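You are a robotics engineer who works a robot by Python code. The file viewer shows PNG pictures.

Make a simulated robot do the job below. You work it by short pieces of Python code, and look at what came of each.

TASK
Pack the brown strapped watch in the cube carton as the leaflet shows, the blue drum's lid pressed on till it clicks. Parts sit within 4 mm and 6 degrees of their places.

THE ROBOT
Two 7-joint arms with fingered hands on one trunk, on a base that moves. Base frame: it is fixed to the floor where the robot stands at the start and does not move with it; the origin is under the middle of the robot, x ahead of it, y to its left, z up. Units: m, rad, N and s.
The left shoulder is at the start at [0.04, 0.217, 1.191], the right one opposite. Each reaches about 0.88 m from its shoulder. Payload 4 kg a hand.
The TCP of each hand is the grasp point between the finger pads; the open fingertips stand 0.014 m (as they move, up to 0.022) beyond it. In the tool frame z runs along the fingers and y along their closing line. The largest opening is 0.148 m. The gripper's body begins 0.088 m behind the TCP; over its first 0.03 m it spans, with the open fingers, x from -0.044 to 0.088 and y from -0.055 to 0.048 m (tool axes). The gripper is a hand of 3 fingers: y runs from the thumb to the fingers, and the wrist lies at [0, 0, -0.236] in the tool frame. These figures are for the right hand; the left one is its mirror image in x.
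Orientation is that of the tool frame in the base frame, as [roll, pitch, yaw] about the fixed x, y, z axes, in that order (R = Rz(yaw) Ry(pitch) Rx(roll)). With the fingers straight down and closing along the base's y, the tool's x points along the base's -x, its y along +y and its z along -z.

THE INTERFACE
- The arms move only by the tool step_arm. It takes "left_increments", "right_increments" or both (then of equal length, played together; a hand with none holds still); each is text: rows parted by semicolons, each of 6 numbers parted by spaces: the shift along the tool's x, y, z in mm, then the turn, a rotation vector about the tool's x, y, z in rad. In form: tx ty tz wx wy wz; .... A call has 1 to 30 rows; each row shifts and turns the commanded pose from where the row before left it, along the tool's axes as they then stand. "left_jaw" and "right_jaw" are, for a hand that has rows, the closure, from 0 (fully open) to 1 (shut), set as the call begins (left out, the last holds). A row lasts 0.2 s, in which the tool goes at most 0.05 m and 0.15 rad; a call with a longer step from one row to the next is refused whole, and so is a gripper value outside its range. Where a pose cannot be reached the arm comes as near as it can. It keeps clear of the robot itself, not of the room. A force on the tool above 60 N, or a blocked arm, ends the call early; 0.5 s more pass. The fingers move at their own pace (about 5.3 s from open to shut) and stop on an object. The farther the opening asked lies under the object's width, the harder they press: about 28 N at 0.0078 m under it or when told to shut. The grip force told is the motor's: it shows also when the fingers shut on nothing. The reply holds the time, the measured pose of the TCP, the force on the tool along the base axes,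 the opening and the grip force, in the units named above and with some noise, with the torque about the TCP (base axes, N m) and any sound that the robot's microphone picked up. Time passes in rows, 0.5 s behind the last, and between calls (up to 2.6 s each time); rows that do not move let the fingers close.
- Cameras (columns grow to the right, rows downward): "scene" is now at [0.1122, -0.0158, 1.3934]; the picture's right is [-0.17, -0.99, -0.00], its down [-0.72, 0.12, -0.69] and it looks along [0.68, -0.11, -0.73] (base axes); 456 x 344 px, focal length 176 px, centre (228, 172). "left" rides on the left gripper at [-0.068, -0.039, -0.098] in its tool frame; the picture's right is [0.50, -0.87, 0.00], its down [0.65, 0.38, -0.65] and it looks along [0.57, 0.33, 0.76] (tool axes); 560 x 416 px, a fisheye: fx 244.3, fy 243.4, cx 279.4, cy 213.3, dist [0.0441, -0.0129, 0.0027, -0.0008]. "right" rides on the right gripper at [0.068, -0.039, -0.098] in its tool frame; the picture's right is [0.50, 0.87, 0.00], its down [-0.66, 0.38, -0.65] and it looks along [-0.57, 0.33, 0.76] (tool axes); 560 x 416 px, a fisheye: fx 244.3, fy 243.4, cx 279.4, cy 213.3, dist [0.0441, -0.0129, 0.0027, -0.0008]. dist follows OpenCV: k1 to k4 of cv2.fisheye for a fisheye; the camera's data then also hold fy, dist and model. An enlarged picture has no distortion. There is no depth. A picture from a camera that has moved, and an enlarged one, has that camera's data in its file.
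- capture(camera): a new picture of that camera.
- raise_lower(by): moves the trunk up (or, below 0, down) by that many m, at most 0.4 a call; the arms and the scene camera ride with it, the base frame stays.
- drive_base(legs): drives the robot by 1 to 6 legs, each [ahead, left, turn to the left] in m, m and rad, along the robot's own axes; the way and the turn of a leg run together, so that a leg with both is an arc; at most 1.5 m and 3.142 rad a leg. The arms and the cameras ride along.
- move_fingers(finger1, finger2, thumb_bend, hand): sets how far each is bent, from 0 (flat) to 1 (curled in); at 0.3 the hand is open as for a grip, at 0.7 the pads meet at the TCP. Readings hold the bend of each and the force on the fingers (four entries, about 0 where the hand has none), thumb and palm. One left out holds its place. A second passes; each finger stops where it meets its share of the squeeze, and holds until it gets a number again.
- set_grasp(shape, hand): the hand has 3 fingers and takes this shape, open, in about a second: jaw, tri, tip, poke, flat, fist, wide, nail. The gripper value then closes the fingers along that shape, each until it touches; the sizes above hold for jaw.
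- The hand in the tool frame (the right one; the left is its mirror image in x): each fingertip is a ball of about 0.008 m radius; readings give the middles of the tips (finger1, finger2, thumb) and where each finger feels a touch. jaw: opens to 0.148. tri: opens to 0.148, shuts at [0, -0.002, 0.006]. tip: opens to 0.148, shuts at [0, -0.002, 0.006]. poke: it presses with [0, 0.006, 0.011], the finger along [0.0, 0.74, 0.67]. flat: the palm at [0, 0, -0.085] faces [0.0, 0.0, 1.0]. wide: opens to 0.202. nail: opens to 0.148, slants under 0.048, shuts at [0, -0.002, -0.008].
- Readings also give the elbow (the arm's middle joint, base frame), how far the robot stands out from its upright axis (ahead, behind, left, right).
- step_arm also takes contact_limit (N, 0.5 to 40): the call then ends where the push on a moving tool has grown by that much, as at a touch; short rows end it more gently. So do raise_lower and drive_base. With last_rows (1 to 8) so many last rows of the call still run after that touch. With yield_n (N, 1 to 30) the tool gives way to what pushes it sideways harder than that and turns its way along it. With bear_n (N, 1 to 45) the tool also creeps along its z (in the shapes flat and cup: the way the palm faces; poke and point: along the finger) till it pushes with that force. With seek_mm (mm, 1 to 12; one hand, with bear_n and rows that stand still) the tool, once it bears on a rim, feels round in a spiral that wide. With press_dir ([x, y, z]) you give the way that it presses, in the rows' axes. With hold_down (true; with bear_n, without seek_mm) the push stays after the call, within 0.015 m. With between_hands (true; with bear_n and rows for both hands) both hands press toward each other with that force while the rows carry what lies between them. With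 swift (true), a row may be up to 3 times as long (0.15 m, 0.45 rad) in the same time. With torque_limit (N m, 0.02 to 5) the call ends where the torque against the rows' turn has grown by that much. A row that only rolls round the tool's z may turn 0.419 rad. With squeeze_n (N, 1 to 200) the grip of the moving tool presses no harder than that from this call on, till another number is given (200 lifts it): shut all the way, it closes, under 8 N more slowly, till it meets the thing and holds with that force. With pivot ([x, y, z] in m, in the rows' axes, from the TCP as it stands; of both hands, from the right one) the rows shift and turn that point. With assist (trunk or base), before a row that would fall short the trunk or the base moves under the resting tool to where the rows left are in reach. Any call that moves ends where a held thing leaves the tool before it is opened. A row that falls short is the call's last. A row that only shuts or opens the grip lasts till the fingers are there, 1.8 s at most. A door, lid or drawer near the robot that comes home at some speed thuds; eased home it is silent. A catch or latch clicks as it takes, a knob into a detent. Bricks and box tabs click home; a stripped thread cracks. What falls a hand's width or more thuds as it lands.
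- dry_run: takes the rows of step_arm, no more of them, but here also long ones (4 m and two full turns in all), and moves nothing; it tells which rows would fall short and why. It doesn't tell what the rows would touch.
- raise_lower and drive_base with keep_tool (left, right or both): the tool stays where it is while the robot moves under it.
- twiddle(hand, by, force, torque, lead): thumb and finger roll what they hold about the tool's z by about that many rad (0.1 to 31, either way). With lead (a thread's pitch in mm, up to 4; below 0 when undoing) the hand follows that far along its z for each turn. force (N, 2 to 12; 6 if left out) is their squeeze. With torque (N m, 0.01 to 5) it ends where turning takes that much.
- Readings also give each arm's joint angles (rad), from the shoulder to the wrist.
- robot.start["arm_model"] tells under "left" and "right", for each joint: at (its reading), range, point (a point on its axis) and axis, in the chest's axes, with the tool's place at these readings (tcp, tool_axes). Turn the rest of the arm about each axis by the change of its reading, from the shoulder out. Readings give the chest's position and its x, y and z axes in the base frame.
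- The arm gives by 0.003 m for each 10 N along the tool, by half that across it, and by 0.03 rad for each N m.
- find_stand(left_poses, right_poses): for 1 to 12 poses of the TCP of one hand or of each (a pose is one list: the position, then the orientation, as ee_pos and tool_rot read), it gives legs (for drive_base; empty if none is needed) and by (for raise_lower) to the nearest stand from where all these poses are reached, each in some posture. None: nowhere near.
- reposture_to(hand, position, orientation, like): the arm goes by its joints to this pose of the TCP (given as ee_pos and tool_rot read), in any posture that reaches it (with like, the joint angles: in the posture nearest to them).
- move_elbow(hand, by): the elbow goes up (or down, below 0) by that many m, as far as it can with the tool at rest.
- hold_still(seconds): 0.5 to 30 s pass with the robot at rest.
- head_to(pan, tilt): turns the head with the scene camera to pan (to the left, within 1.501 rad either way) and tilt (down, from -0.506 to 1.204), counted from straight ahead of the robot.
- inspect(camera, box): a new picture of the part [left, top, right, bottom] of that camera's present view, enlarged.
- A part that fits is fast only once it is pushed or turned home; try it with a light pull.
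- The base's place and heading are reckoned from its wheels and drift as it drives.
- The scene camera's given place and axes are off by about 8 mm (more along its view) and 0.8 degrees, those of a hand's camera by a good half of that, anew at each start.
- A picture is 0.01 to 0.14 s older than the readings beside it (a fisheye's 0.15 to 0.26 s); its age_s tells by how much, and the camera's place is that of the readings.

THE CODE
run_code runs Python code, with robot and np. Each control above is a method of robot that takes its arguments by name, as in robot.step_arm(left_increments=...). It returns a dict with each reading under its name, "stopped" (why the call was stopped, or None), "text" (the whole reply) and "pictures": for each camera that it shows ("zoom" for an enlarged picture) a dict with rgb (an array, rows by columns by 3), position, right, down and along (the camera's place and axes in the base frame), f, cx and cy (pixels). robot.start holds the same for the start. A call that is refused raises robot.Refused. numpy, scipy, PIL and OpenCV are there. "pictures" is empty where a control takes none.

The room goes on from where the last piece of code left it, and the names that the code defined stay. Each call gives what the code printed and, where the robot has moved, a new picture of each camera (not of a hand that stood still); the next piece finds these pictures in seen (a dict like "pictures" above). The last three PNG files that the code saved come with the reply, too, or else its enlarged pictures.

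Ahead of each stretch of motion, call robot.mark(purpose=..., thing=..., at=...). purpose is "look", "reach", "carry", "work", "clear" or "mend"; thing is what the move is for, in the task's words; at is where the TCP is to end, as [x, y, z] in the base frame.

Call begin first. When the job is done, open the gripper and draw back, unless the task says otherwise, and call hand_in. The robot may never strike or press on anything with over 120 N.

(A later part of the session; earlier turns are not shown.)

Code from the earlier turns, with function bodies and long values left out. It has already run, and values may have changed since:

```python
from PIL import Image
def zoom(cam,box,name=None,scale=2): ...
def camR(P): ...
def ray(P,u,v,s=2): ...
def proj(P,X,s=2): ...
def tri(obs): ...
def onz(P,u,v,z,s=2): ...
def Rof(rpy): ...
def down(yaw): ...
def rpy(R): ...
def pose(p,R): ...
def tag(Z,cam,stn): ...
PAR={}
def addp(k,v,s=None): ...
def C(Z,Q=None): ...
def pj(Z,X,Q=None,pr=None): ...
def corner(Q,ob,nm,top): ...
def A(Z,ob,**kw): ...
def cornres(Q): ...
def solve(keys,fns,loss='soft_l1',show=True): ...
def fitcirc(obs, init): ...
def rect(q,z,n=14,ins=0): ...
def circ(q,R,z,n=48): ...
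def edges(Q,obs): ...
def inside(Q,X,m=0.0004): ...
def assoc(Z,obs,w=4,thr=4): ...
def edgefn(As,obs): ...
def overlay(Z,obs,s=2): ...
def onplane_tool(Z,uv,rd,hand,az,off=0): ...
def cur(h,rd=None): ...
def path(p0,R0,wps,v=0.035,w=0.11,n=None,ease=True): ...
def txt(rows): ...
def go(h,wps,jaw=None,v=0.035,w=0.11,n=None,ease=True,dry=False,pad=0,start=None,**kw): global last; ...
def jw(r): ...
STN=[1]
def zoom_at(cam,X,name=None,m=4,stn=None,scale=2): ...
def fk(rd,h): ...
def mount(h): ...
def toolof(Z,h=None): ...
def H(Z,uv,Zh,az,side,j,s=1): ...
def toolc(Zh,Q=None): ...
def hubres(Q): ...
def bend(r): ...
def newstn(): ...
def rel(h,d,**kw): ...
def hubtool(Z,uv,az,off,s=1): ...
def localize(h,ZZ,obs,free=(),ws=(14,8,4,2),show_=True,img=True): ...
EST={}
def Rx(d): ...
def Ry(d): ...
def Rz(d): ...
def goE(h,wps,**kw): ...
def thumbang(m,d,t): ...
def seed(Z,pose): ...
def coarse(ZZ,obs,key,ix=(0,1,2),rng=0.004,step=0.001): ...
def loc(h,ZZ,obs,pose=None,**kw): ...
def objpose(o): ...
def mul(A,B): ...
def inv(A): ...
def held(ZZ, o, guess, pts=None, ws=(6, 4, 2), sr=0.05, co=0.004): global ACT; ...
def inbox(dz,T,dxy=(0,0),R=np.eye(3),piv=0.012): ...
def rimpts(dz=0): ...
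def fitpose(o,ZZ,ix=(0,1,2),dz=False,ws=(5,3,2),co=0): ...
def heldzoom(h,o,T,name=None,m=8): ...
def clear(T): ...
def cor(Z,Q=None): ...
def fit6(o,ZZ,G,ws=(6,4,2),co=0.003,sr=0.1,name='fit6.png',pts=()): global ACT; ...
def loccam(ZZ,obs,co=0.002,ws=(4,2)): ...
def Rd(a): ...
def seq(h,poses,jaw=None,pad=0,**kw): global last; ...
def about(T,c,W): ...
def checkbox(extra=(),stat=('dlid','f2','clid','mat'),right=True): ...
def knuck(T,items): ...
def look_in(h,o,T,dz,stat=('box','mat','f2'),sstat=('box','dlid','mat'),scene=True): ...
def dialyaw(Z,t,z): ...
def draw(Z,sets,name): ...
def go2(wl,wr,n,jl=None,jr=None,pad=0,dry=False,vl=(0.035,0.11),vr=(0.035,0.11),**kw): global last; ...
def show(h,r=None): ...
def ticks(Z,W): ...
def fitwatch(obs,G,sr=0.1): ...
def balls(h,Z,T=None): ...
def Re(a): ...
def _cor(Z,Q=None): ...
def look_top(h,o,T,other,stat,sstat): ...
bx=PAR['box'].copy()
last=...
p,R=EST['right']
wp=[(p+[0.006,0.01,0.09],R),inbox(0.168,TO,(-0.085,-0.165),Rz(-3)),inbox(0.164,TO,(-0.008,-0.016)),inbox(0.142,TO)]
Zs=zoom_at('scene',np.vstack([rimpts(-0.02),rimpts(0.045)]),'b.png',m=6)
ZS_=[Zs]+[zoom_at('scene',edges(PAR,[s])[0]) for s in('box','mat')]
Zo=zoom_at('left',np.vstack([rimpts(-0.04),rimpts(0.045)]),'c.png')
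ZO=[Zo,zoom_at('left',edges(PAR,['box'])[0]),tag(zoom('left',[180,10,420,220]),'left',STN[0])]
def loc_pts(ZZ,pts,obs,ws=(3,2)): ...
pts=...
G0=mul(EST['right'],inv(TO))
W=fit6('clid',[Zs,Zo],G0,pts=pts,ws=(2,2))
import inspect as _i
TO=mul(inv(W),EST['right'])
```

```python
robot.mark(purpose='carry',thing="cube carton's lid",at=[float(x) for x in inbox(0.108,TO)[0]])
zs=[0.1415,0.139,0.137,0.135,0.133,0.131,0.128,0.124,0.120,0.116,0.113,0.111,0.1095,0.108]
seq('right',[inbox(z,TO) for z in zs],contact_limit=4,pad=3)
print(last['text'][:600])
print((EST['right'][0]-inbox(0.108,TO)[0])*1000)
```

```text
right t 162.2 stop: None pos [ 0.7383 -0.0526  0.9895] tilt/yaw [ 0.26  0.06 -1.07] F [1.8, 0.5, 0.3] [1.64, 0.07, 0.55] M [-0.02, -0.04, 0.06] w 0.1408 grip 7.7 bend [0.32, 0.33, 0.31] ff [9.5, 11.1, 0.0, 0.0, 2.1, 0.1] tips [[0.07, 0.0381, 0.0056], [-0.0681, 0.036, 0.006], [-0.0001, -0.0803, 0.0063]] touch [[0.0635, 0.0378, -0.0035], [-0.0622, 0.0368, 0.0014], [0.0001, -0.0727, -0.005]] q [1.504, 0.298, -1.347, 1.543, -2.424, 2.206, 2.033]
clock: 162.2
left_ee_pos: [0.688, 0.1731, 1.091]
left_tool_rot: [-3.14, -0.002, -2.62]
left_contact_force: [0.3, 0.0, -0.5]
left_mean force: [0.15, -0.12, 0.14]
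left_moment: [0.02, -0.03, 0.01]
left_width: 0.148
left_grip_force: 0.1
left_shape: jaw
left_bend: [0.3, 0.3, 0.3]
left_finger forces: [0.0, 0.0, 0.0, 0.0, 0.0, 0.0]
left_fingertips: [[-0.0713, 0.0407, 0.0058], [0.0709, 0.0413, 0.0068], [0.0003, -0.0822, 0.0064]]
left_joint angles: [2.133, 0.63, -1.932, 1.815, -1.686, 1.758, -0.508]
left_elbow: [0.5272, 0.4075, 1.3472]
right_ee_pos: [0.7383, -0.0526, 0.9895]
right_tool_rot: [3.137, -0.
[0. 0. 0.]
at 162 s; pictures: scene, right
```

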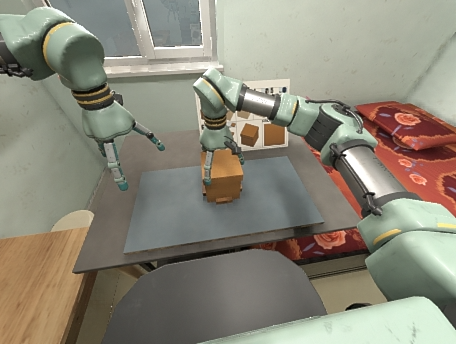

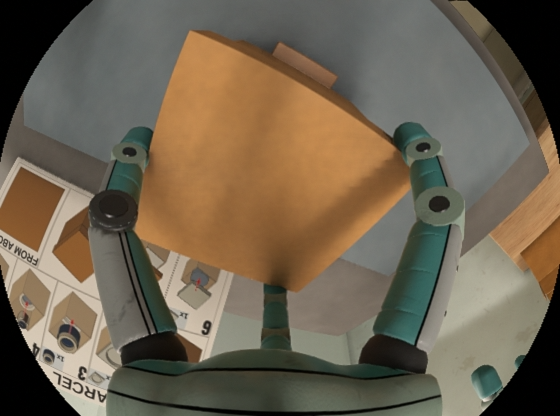

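```python
robot.mark(purpose='work',thing="cube carton's lid",at=[float(x) for x in inbox(0.106,TO)[0]])
zs=[0.1072,0.1064,0.1057,0.105,0.1043,0.1036]
seq('right',[inbox(z,TO) for z in zs],contact_limit=4,pad=2)
print((EST['right'][0]-inbox(0.108,TO)[0])*1000)
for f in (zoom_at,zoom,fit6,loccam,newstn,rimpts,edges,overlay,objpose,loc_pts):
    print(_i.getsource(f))
print(PAR)
```

```text
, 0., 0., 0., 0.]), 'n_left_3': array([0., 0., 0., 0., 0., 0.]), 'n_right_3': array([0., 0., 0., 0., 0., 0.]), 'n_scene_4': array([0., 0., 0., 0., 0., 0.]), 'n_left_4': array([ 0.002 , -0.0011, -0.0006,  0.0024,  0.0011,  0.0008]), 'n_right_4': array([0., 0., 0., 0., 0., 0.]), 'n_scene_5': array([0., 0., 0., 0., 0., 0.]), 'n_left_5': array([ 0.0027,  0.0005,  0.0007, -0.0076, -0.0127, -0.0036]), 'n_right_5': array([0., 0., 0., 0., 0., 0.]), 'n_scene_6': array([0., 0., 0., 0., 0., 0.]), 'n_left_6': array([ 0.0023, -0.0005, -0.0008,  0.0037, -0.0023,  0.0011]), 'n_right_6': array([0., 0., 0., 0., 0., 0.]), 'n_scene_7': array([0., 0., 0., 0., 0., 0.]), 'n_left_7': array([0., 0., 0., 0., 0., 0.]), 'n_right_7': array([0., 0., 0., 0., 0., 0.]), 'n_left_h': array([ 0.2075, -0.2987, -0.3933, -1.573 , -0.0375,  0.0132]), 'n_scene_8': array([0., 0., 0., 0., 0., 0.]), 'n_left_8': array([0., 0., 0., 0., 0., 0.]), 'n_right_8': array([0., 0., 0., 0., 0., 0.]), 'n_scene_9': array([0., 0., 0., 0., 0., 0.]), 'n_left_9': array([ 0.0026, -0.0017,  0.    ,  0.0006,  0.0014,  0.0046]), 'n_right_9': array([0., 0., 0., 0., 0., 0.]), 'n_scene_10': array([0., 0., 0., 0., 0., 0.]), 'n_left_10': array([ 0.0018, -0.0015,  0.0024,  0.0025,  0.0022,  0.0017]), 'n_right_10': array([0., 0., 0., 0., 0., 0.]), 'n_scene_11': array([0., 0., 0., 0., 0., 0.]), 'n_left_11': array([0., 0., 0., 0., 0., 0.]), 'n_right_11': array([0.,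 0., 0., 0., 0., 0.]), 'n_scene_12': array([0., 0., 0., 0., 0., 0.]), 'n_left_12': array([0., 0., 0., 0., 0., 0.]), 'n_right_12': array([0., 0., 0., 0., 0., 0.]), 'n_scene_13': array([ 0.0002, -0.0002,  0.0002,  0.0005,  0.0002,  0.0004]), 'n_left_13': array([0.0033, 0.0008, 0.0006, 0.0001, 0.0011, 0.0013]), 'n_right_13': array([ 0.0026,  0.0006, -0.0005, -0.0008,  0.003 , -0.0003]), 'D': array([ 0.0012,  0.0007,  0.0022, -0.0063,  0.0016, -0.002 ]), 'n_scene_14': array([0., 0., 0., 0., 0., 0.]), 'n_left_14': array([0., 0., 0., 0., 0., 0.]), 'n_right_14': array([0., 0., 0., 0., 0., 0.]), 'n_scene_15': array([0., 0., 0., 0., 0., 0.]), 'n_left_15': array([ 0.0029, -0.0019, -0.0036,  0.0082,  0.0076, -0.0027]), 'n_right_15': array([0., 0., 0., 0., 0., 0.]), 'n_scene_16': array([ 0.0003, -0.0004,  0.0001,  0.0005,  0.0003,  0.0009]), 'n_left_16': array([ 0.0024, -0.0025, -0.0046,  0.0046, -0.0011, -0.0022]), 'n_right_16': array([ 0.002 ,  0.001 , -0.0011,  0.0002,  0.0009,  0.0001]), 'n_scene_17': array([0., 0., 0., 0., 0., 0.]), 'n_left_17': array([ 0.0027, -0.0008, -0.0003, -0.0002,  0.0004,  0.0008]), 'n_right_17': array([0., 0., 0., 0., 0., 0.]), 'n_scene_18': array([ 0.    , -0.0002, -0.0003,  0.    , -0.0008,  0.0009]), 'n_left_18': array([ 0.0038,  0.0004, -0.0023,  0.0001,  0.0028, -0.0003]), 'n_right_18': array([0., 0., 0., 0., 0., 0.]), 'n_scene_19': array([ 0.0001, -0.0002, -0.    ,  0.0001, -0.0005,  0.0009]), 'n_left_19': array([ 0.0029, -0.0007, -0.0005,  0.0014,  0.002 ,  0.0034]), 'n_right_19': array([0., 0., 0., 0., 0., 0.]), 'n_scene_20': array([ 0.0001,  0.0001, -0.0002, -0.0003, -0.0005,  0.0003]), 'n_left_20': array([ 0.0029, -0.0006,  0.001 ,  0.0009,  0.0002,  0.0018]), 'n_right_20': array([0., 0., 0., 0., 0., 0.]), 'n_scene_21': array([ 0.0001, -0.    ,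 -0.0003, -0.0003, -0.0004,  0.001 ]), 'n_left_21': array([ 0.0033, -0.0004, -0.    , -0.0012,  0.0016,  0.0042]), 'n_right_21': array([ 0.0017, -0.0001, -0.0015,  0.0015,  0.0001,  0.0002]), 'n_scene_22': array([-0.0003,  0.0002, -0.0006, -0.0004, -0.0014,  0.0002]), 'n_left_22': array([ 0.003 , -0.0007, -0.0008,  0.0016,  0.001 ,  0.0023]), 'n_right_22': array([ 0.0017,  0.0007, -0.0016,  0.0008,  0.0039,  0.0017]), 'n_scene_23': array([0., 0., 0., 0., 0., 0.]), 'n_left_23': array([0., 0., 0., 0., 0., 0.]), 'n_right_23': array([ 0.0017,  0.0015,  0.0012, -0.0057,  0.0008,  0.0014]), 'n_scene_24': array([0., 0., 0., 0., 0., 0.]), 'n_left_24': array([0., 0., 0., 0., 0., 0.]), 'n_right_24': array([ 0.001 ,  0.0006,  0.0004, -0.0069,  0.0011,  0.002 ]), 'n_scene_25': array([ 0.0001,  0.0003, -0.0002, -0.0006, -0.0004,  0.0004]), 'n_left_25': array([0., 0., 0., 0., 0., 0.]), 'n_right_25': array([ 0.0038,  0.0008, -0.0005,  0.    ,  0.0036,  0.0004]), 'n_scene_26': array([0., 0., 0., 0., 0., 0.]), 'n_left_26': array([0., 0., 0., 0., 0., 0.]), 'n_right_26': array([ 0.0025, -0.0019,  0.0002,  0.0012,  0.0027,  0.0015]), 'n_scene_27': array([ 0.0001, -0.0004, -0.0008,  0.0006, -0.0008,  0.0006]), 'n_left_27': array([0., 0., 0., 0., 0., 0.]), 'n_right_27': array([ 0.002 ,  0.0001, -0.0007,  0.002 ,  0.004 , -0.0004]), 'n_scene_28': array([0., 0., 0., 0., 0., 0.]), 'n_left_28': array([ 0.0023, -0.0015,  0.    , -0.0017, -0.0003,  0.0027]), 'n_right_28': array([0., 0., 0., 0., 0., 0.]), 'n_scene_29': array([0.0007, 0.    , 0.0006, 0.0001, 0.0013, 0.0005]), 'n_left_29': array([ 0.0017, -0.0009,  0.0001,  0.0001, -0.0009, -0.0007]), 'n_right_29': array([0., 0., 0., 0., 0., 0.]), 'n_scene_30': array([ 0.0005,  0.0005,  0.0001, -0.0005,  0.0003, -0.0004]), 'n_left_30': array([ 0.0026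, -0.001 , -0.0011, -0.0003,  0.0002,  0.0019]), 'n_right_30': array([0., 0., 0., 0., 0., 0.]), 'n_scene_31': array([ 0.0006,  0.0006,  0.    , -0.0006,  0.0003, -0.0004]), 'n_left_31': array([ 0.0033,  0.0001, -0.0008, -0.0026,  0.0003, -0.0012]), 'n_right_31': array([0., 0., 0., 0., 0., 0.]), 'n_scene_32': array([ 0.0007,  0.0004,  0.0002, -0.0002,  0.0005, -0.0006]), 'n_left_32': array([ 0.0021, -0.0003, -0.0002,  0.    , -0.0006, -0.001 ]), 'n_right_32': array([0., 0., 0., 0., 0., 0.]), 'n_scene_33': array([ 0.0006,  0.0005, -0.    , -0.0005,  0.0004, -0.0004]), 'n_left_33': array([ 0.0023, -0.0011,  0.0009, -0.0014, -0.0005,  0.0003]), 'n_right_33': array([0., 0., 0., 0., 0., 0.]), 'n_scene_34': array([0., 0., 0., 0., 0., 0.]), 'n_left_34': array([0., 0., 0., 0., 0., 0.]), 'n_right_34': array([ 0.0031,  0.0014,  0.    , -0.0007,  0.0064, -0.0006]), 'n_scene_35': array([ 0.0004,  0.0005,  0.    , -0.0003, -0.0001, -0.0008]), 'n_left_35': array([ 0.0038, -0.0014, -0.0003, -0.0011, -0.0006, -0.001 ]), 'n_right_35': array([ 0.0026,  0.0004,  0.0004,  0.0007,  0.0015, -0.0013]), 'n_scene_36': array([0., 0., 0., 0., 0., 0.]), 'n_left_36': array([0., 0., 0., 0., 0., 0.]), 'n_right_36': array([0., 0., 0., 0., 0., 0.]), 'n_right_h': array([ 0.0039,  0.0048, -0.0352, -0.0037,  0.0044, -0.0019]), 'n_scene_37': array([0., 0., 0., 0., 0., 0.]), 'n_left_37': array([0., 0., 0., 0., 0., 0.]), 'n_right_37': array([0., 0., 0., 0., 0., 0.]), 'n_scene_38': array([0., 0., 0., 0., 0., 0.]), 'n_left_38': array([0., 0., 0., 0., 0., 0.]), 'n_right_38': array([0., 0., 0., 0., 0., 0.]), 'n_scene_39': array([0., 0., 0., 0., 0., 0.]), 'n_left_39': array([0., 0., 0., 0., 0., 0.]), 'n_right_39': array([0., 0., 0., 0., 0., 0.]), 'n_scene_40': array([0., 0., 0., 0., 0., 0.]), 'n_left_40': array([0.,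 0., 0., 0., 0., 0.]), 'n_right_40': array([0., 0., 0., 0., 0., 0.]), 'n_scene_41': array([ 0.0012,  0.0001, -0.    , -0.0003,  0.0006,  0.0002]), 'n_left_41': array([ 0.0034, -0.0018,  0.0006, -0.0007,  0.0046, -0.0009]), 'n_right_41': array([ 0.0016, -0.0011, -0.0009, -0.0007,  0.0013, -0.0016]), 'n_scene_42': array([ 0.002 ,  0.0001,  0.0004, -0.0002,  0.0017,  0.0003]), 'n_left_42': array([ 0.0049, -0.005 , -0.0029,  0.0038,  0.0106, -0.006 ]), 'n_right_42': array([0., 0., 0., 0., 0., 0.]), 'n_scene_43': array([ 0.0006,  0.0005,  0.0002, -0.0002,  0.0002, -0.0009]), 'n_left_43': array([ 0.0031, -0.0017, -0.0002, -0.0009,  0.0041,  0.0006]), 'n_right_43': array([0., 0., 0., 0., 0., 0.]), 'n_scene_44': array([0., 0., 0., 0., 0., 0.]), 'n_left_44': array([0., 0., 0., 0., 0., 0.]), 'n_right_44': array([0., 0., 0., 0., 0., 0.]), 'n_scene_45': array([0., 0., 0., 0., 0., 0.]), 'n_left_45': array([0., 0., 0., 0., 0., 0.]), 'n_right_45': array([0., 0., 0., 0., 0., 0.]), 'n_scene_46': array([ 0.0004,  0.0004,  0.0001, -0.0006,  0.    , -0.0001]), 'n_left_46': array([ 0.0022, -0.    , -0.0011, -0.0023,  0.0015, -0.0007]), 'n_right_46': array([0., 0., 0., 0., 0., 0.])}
at 164 s; pictures: scene
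```

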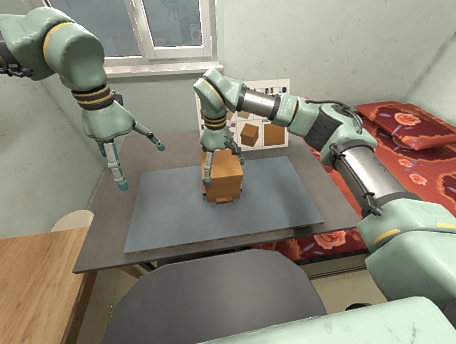

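```python
show('right')
print((EST['right'][0]-inbox(0.108,TO)[0])*1000)
print({k:v for k,v in PAR.items() if not k.startswith('n_')})
```

```text
right t 163.9 stop: stopped in row 6 (right hand): the force on the tool changed by as much as was asked; the commanded pose now lies on the row's line, as far along as the tool got pos [ 0.7389 -0.0524  0.9882] tilt/yaw [ 0.38  0.06 -1.07] F [1.0, -0.4, 1.4]  M [-0.04, -0.01, -0.01] w 0.1409 grip 8.6 bend [0.31, 0.33, 0.31] ff [9.4, 10.6, 0.0, 0.0, 1.8, 0.0] tips [[0.07, 0.0381, 0.0056], [-0.0681, 0.036, 0.006], [-0.0001, -0.0803, 0.0063]] touch [[0.0635, 0.037, -0.0033], [-0.0616, 0.0374, -0.0003], [0.0002, -0.0732, -0.0052]] q [1.503, 0.298, -1.347, 1.539, -2.423, 2.203, 2.033]
[-0.6077 -0.2421  2.3398]
{'scene': array([-0.0006,  0.    , -0.0059, -0.01  , -0.0019,  0.0036]), 'left': array([ 0.0022, -0.002 , -0.0057,  0.0035,  0.0016, -0.0038]), 'right': array([ 0.0026, -0.0021, -0.011 ,  0.0015, -0.0075,  0.0029]), 'odo': array([-0.0013, -0.0015,  0.001 ]), 'z0': array([0.857]), 'box': array([ 0.7406, -0.0625, -0.0221,  0.1178,  0.1179,  0.1348,  0.0029]), 'f1': array([ 0.7396, -0.061 , -0.0182,  0.1088,  0.109 ,  0.023 ,  0.0428,  0.0129]), 'f2': array([ 0.7407, -0.0635, -0.0223,  0.109 ,  0.1089,  0.0231,  0.0001,  0.01  ]), 'clid': array([ 0.7406, -0.0625, -0.0221,  0.126 ,  0.126 ,  0.0297]), 'mat': array([ 0.7108, -0.0627, -0.0197,  0.3285,  0.6382]), 'hub': array([ 0.0786, -0.0169,  0.009 ,  0.0667, -0.0488,  0.01  ,  0.0089]), 'drum': array([ 0.7404, -0.0627,  0.0414,  0.0422,  0.0376,  0.0621,  0.0268]), 'dlid': array([ 0.7404, -0.0627,  0.0412,  0.0659]), 'rfloor': array([0.0425]), 'dz_f1': array([0.003]), 'dz_f2': array([0.1086]), 'dz_drum': array([0.0136]), 'dz_dlid': array([0.0556]), 'dz_clid': array([0.142]),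 'dz_box': array([0.]), 'D': array([ 0.0012,  0.0007,  0.0022, -0.0063,  0.0016, -0.002 ])}
at 164 s; pictures: none, as the robot has not moved
```

```python
newstn()
PAR['dz_clid'][0]=0.108
X=np.vstack([rimpts(0.008),rimpts(-0.135)])
Zs=zoom_at('scene',X,'s.png',m=6); Zl=zoom_at('left',X,'l.png',m=6)
W=fit6('clid',[Zs,Zl],objpose('clid'),co=0.003)
```

```text
clid pts [59, 37] rms 0.83 in box frame mm [ -1.2007  -0.441  106.6199] [-0.28  0.04  0.22]
at 164 s; pictures: s.png, l.png, fit6.png
```

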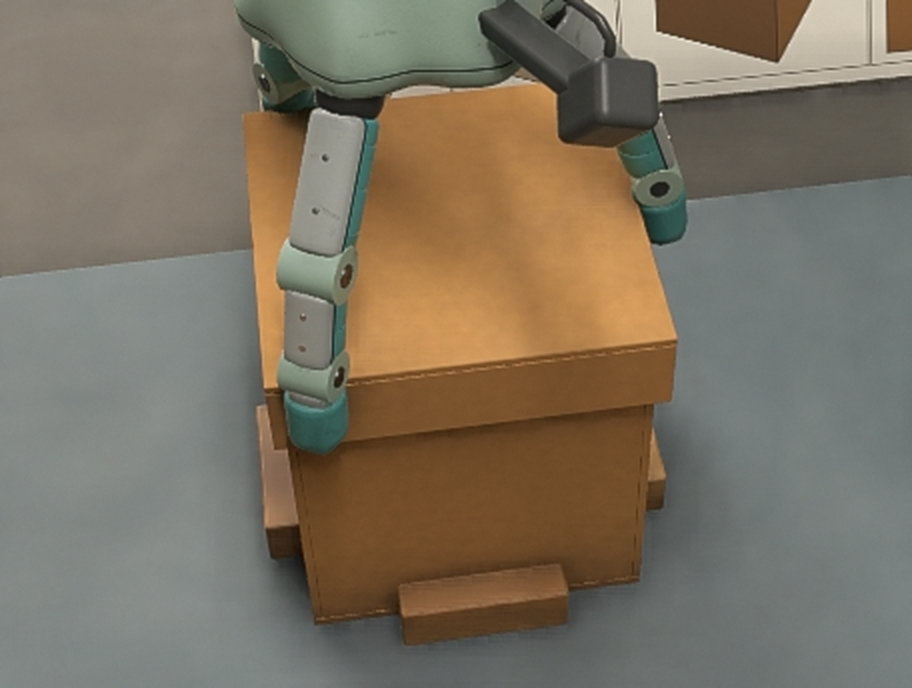

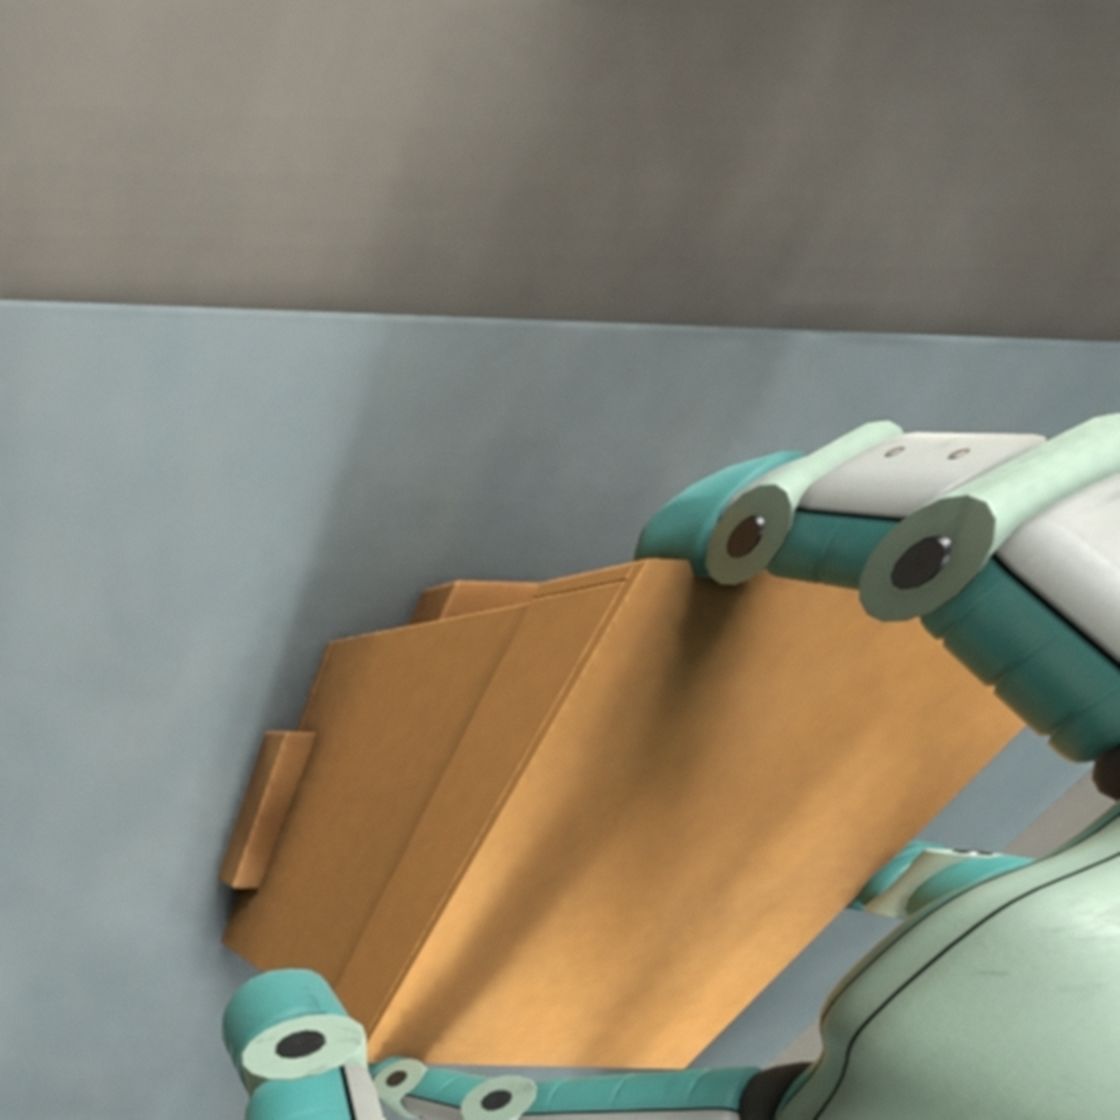

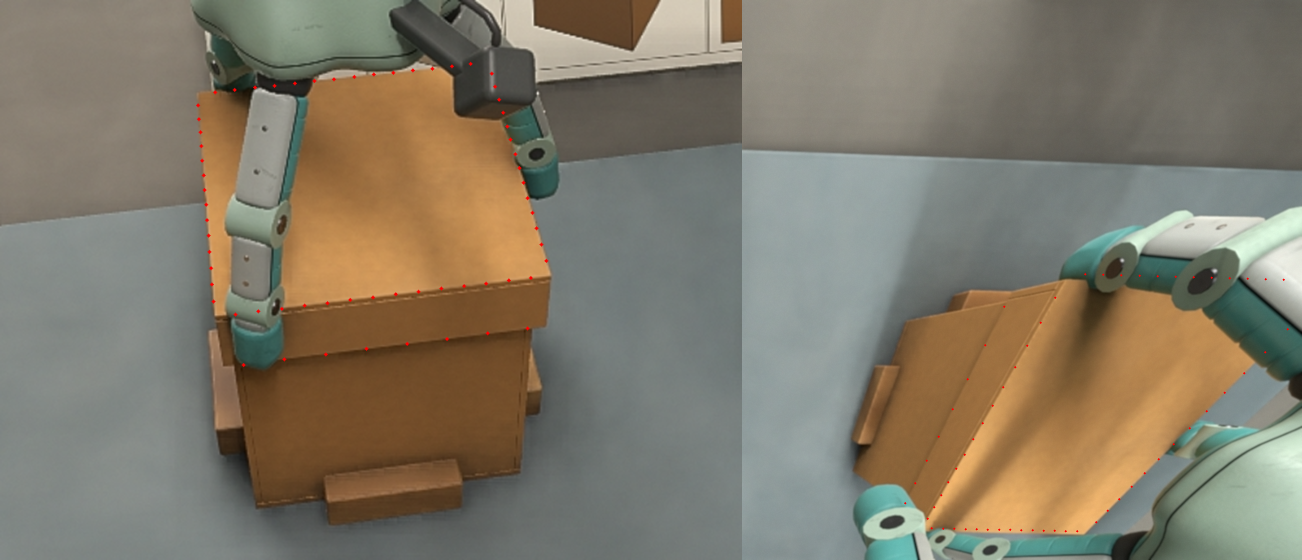

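```python
p,R=EST['right']
end=np.array([0.66,-0.26,1.10])
goE('right',[(p+[0,0,0.07],R),(end,R)],dry=True)
robot.mark(purpose='clear',thing="cube carton's lid",at=[float(x) for x in end])
seq('right',[EST['right']],jaw=0.1,pad=2)
```

```text
10 every row is in reach
right fingertips at the last pose, as now bent (base frame): [[0.589, -0.219, 1.093], [0.727, -0.224, 1.093], [0.657, -0.339, 1.092]]
right t 165.9 stop: None pos [ 0.7386 -0.0511  0.9872] tilt/yaw [ 0.38  0.06 -1.07] F [0.2, 0.2, -0.3] [0.28, -0.02, 0.47] M [-0.01, -0.02, -0.01] w 0.1816 grip 0.0 bend [0.16, 0.16, 0.11] ff [0.0, 0.1, 0.0, 0.0, 0.1, 0.1] tips [[0.0858, 0.0491, -0.0053], [-0.086, 0.0489, -0.0055], [0.0002, -0.0987, -0.0047]] touch None q [1.501, 0.295, -1.347, 1.539, -2.424, 2.203, 2.035]
at 166 s; pictures: scene, right
```

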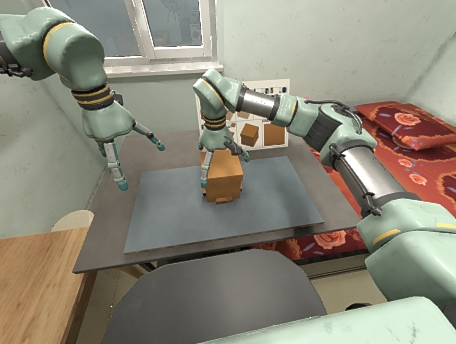

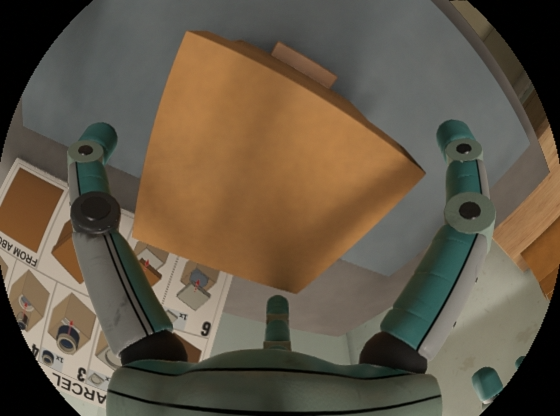

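```python
goE('right',[(p+[0,0,0.07],R),(end,R)],pad=2)
newstn()
Zs=zoom_at('scene',X,'s.png',m=8); Zl=zoom_at('left',X,None,m=6)
W=fit6('clid',[Zs,Zl],objpose('clid'),co=0.003)
zoom('scene',[190,72,296,156],'leaf.png',3);
```

```text
right t 168.6 stop: None pos [ 0.6598 -0.2611  1.0993] tilt/yaw [ 0.38  0.06 -1.07] F [0.0, -0.2, 0.2] [-0.5, 0.02, -0.08] M [0.0, 0.0, -0.03] w 0.1816 grip 0.0 bend [0.16, 0.16, 0.11] ff [0.0, 0.1, 0.1, 0.0, 0.1, 0.0] tips [[0.0858, 0.0491, -0.0053], [-0.086, 0.0489, -0.0055], [0.0002, -0.0987, -0.0047]] touch None q [1.765, 0.869, -1.351, 1.904, -2.215, 2.377, 1.777]
clid pts [44, 48] rms 1.15 in box frame mm [ -4.7097  -0.4819 106.8198] [-0.65  2.57 -0.03]
at 169 s; pictures: scene, right, s.png, fit6.png, leaf.png
```

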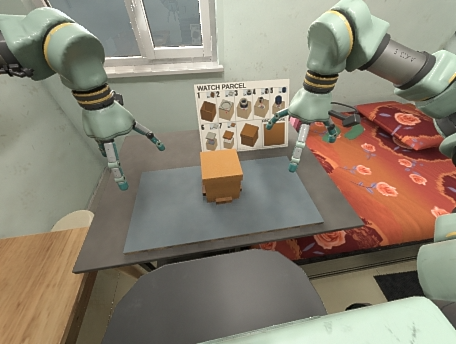

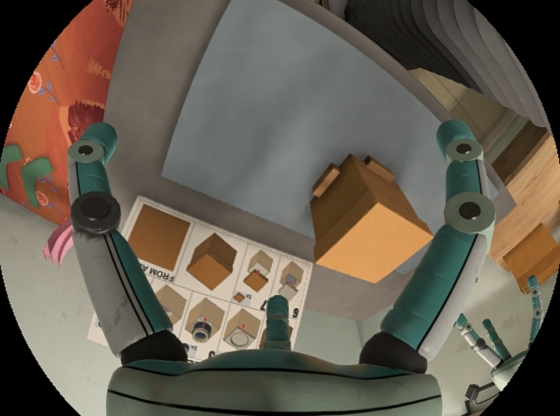

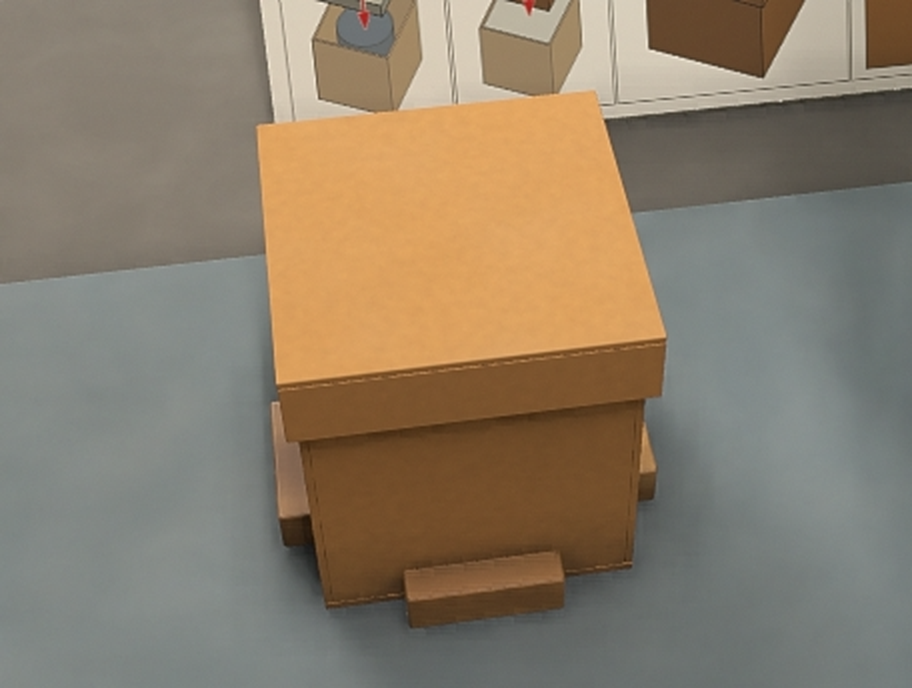

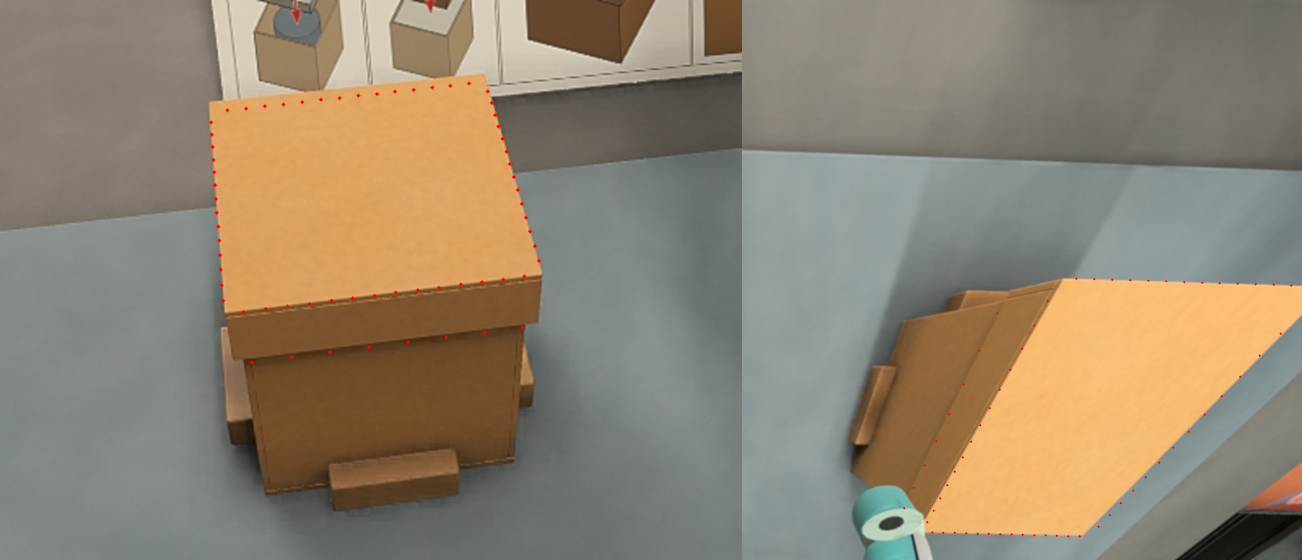

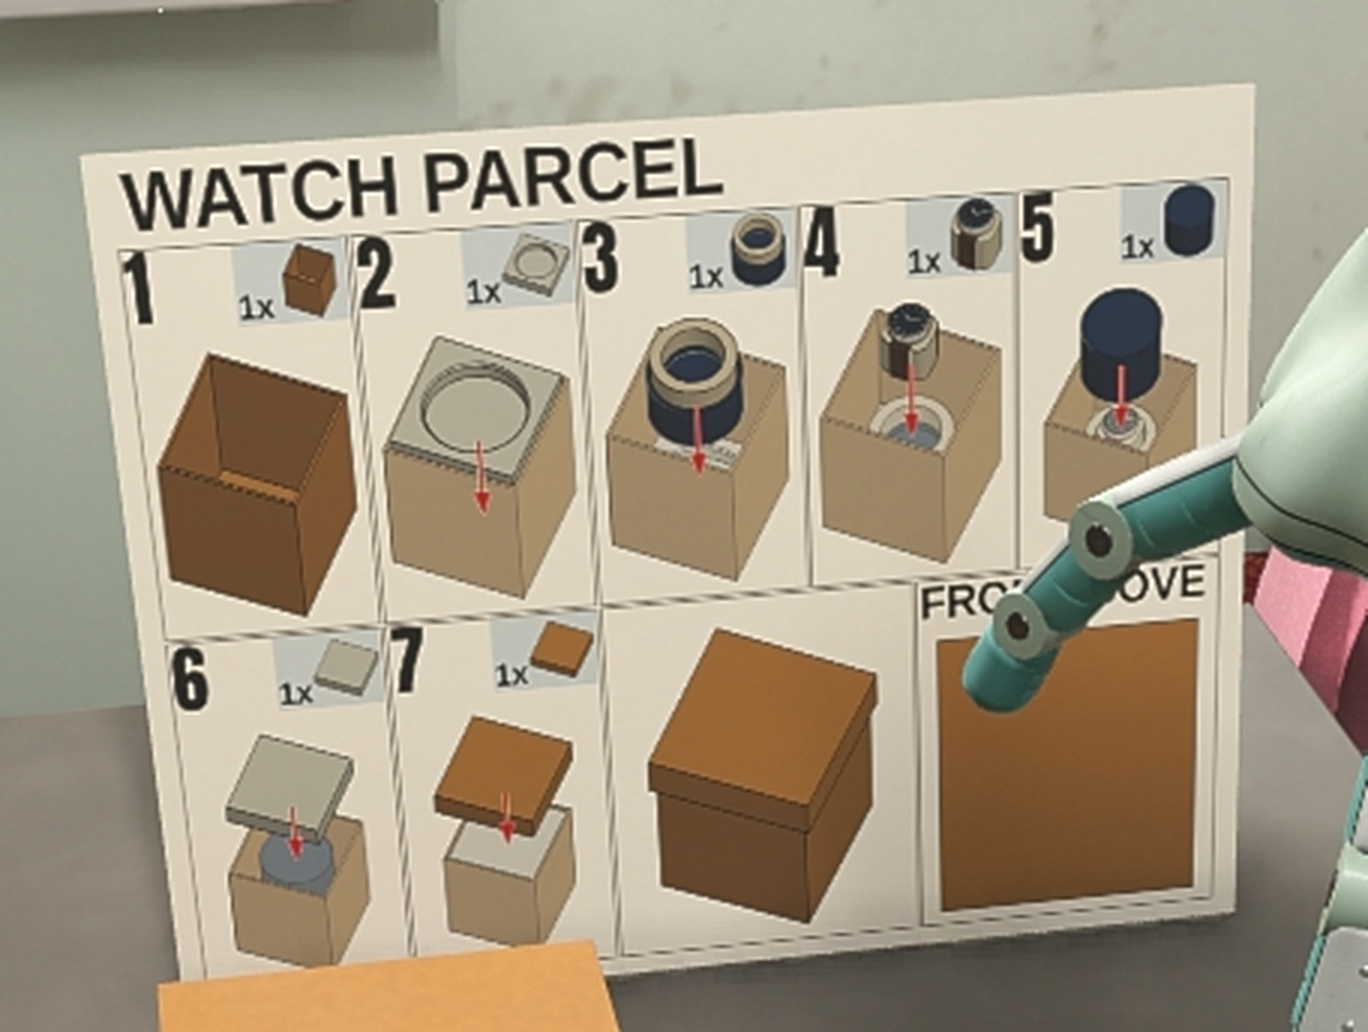

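```python
PAR['D'][:]=0
loccam([Zl],['mat'],co=0,ws=(6,4,2)) if False else None
W=fit6('clid',[Zs,Zl],objpose('clid'),co=0,ws=(8,6,4,2))
Zr=zoom_at('right',X,'r.png',m=8)
# height of the lid's top corners by back-projection on the scene picture
Q=PAR
for n,uv in (('a',(258,126)),('b',(597,91)),('c',(666,338)),('d',(277,384))):
    best=None
    for sx in(-1,1):
        for sy in(-1,1):
            P=objpose('clid')[0]+objpose('clid')[1]@np.array([sx*.063,sy*.063,0.0297])
            e=pj(Zs,P[None],Q)[0]-np.array(uv)/2
            if best is None or np.linalg.norm(e)<np.linalg.norm(best[0]): best=(e,np.linalg.norm(P-np.array(Zs['position']))/Zs['f']*1000)
    print(n,'off in mm',(best[0]*best[1]).round(1))
```

```text
clid pts [64, 33] rms 0.63 in box frame mm [  0.6669  -0.4791 105.7014] [-0.52 -0.19  0.11]
a off in mm [-0.7 -1.4]
b off in mm [-1.  -1.3]
c off in mm [-0.4 -1.2]
d off in mm [-0.7 -1.2]
at 169 s; pictures: fit6.png, r.png
```

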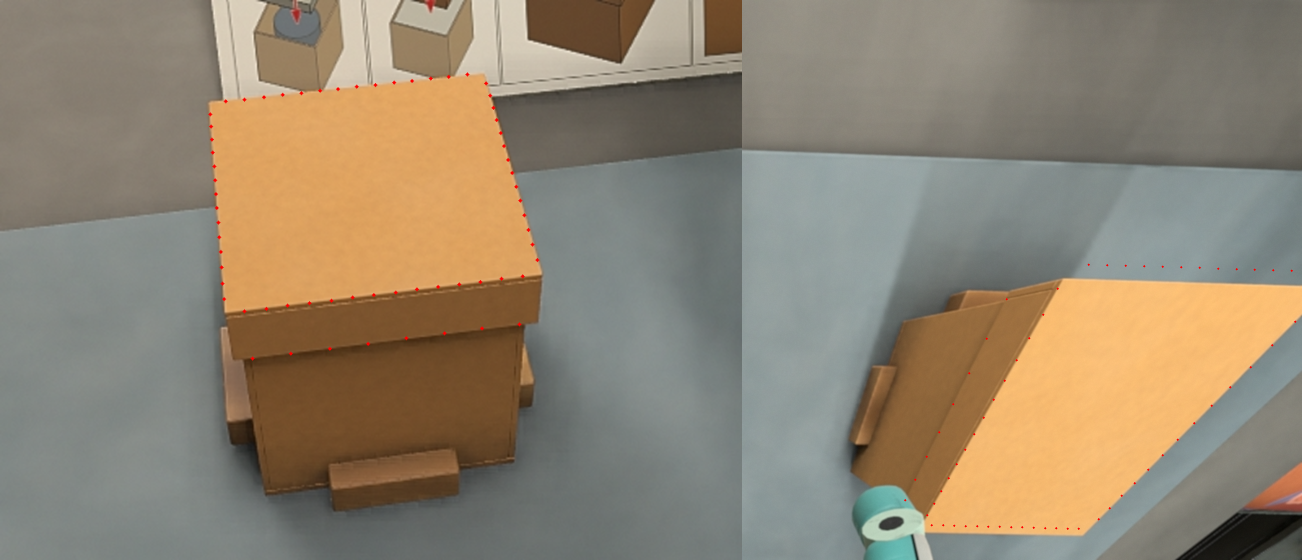

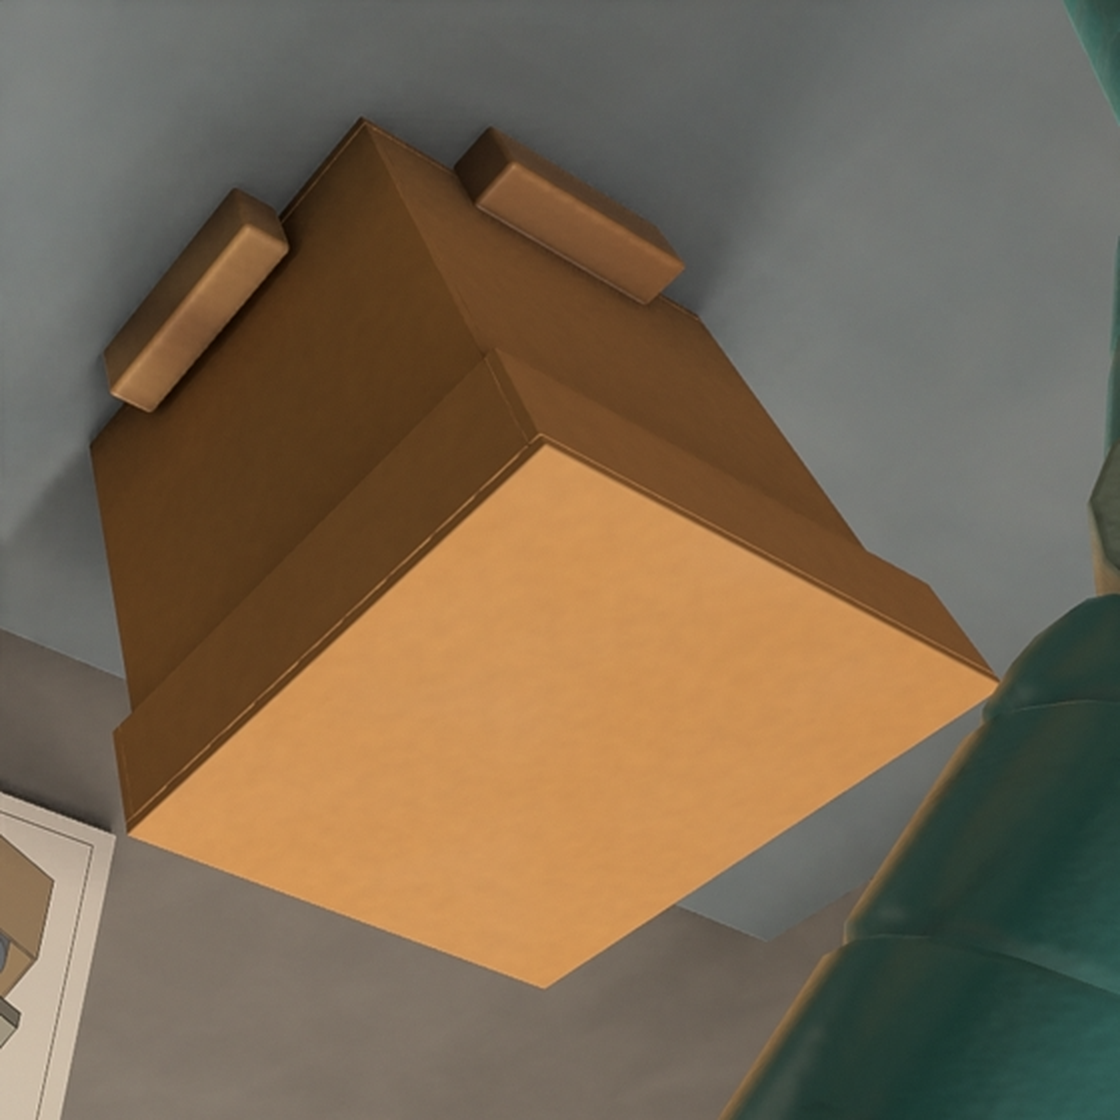

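Request:
hand_in()

```text
Handed in.
```

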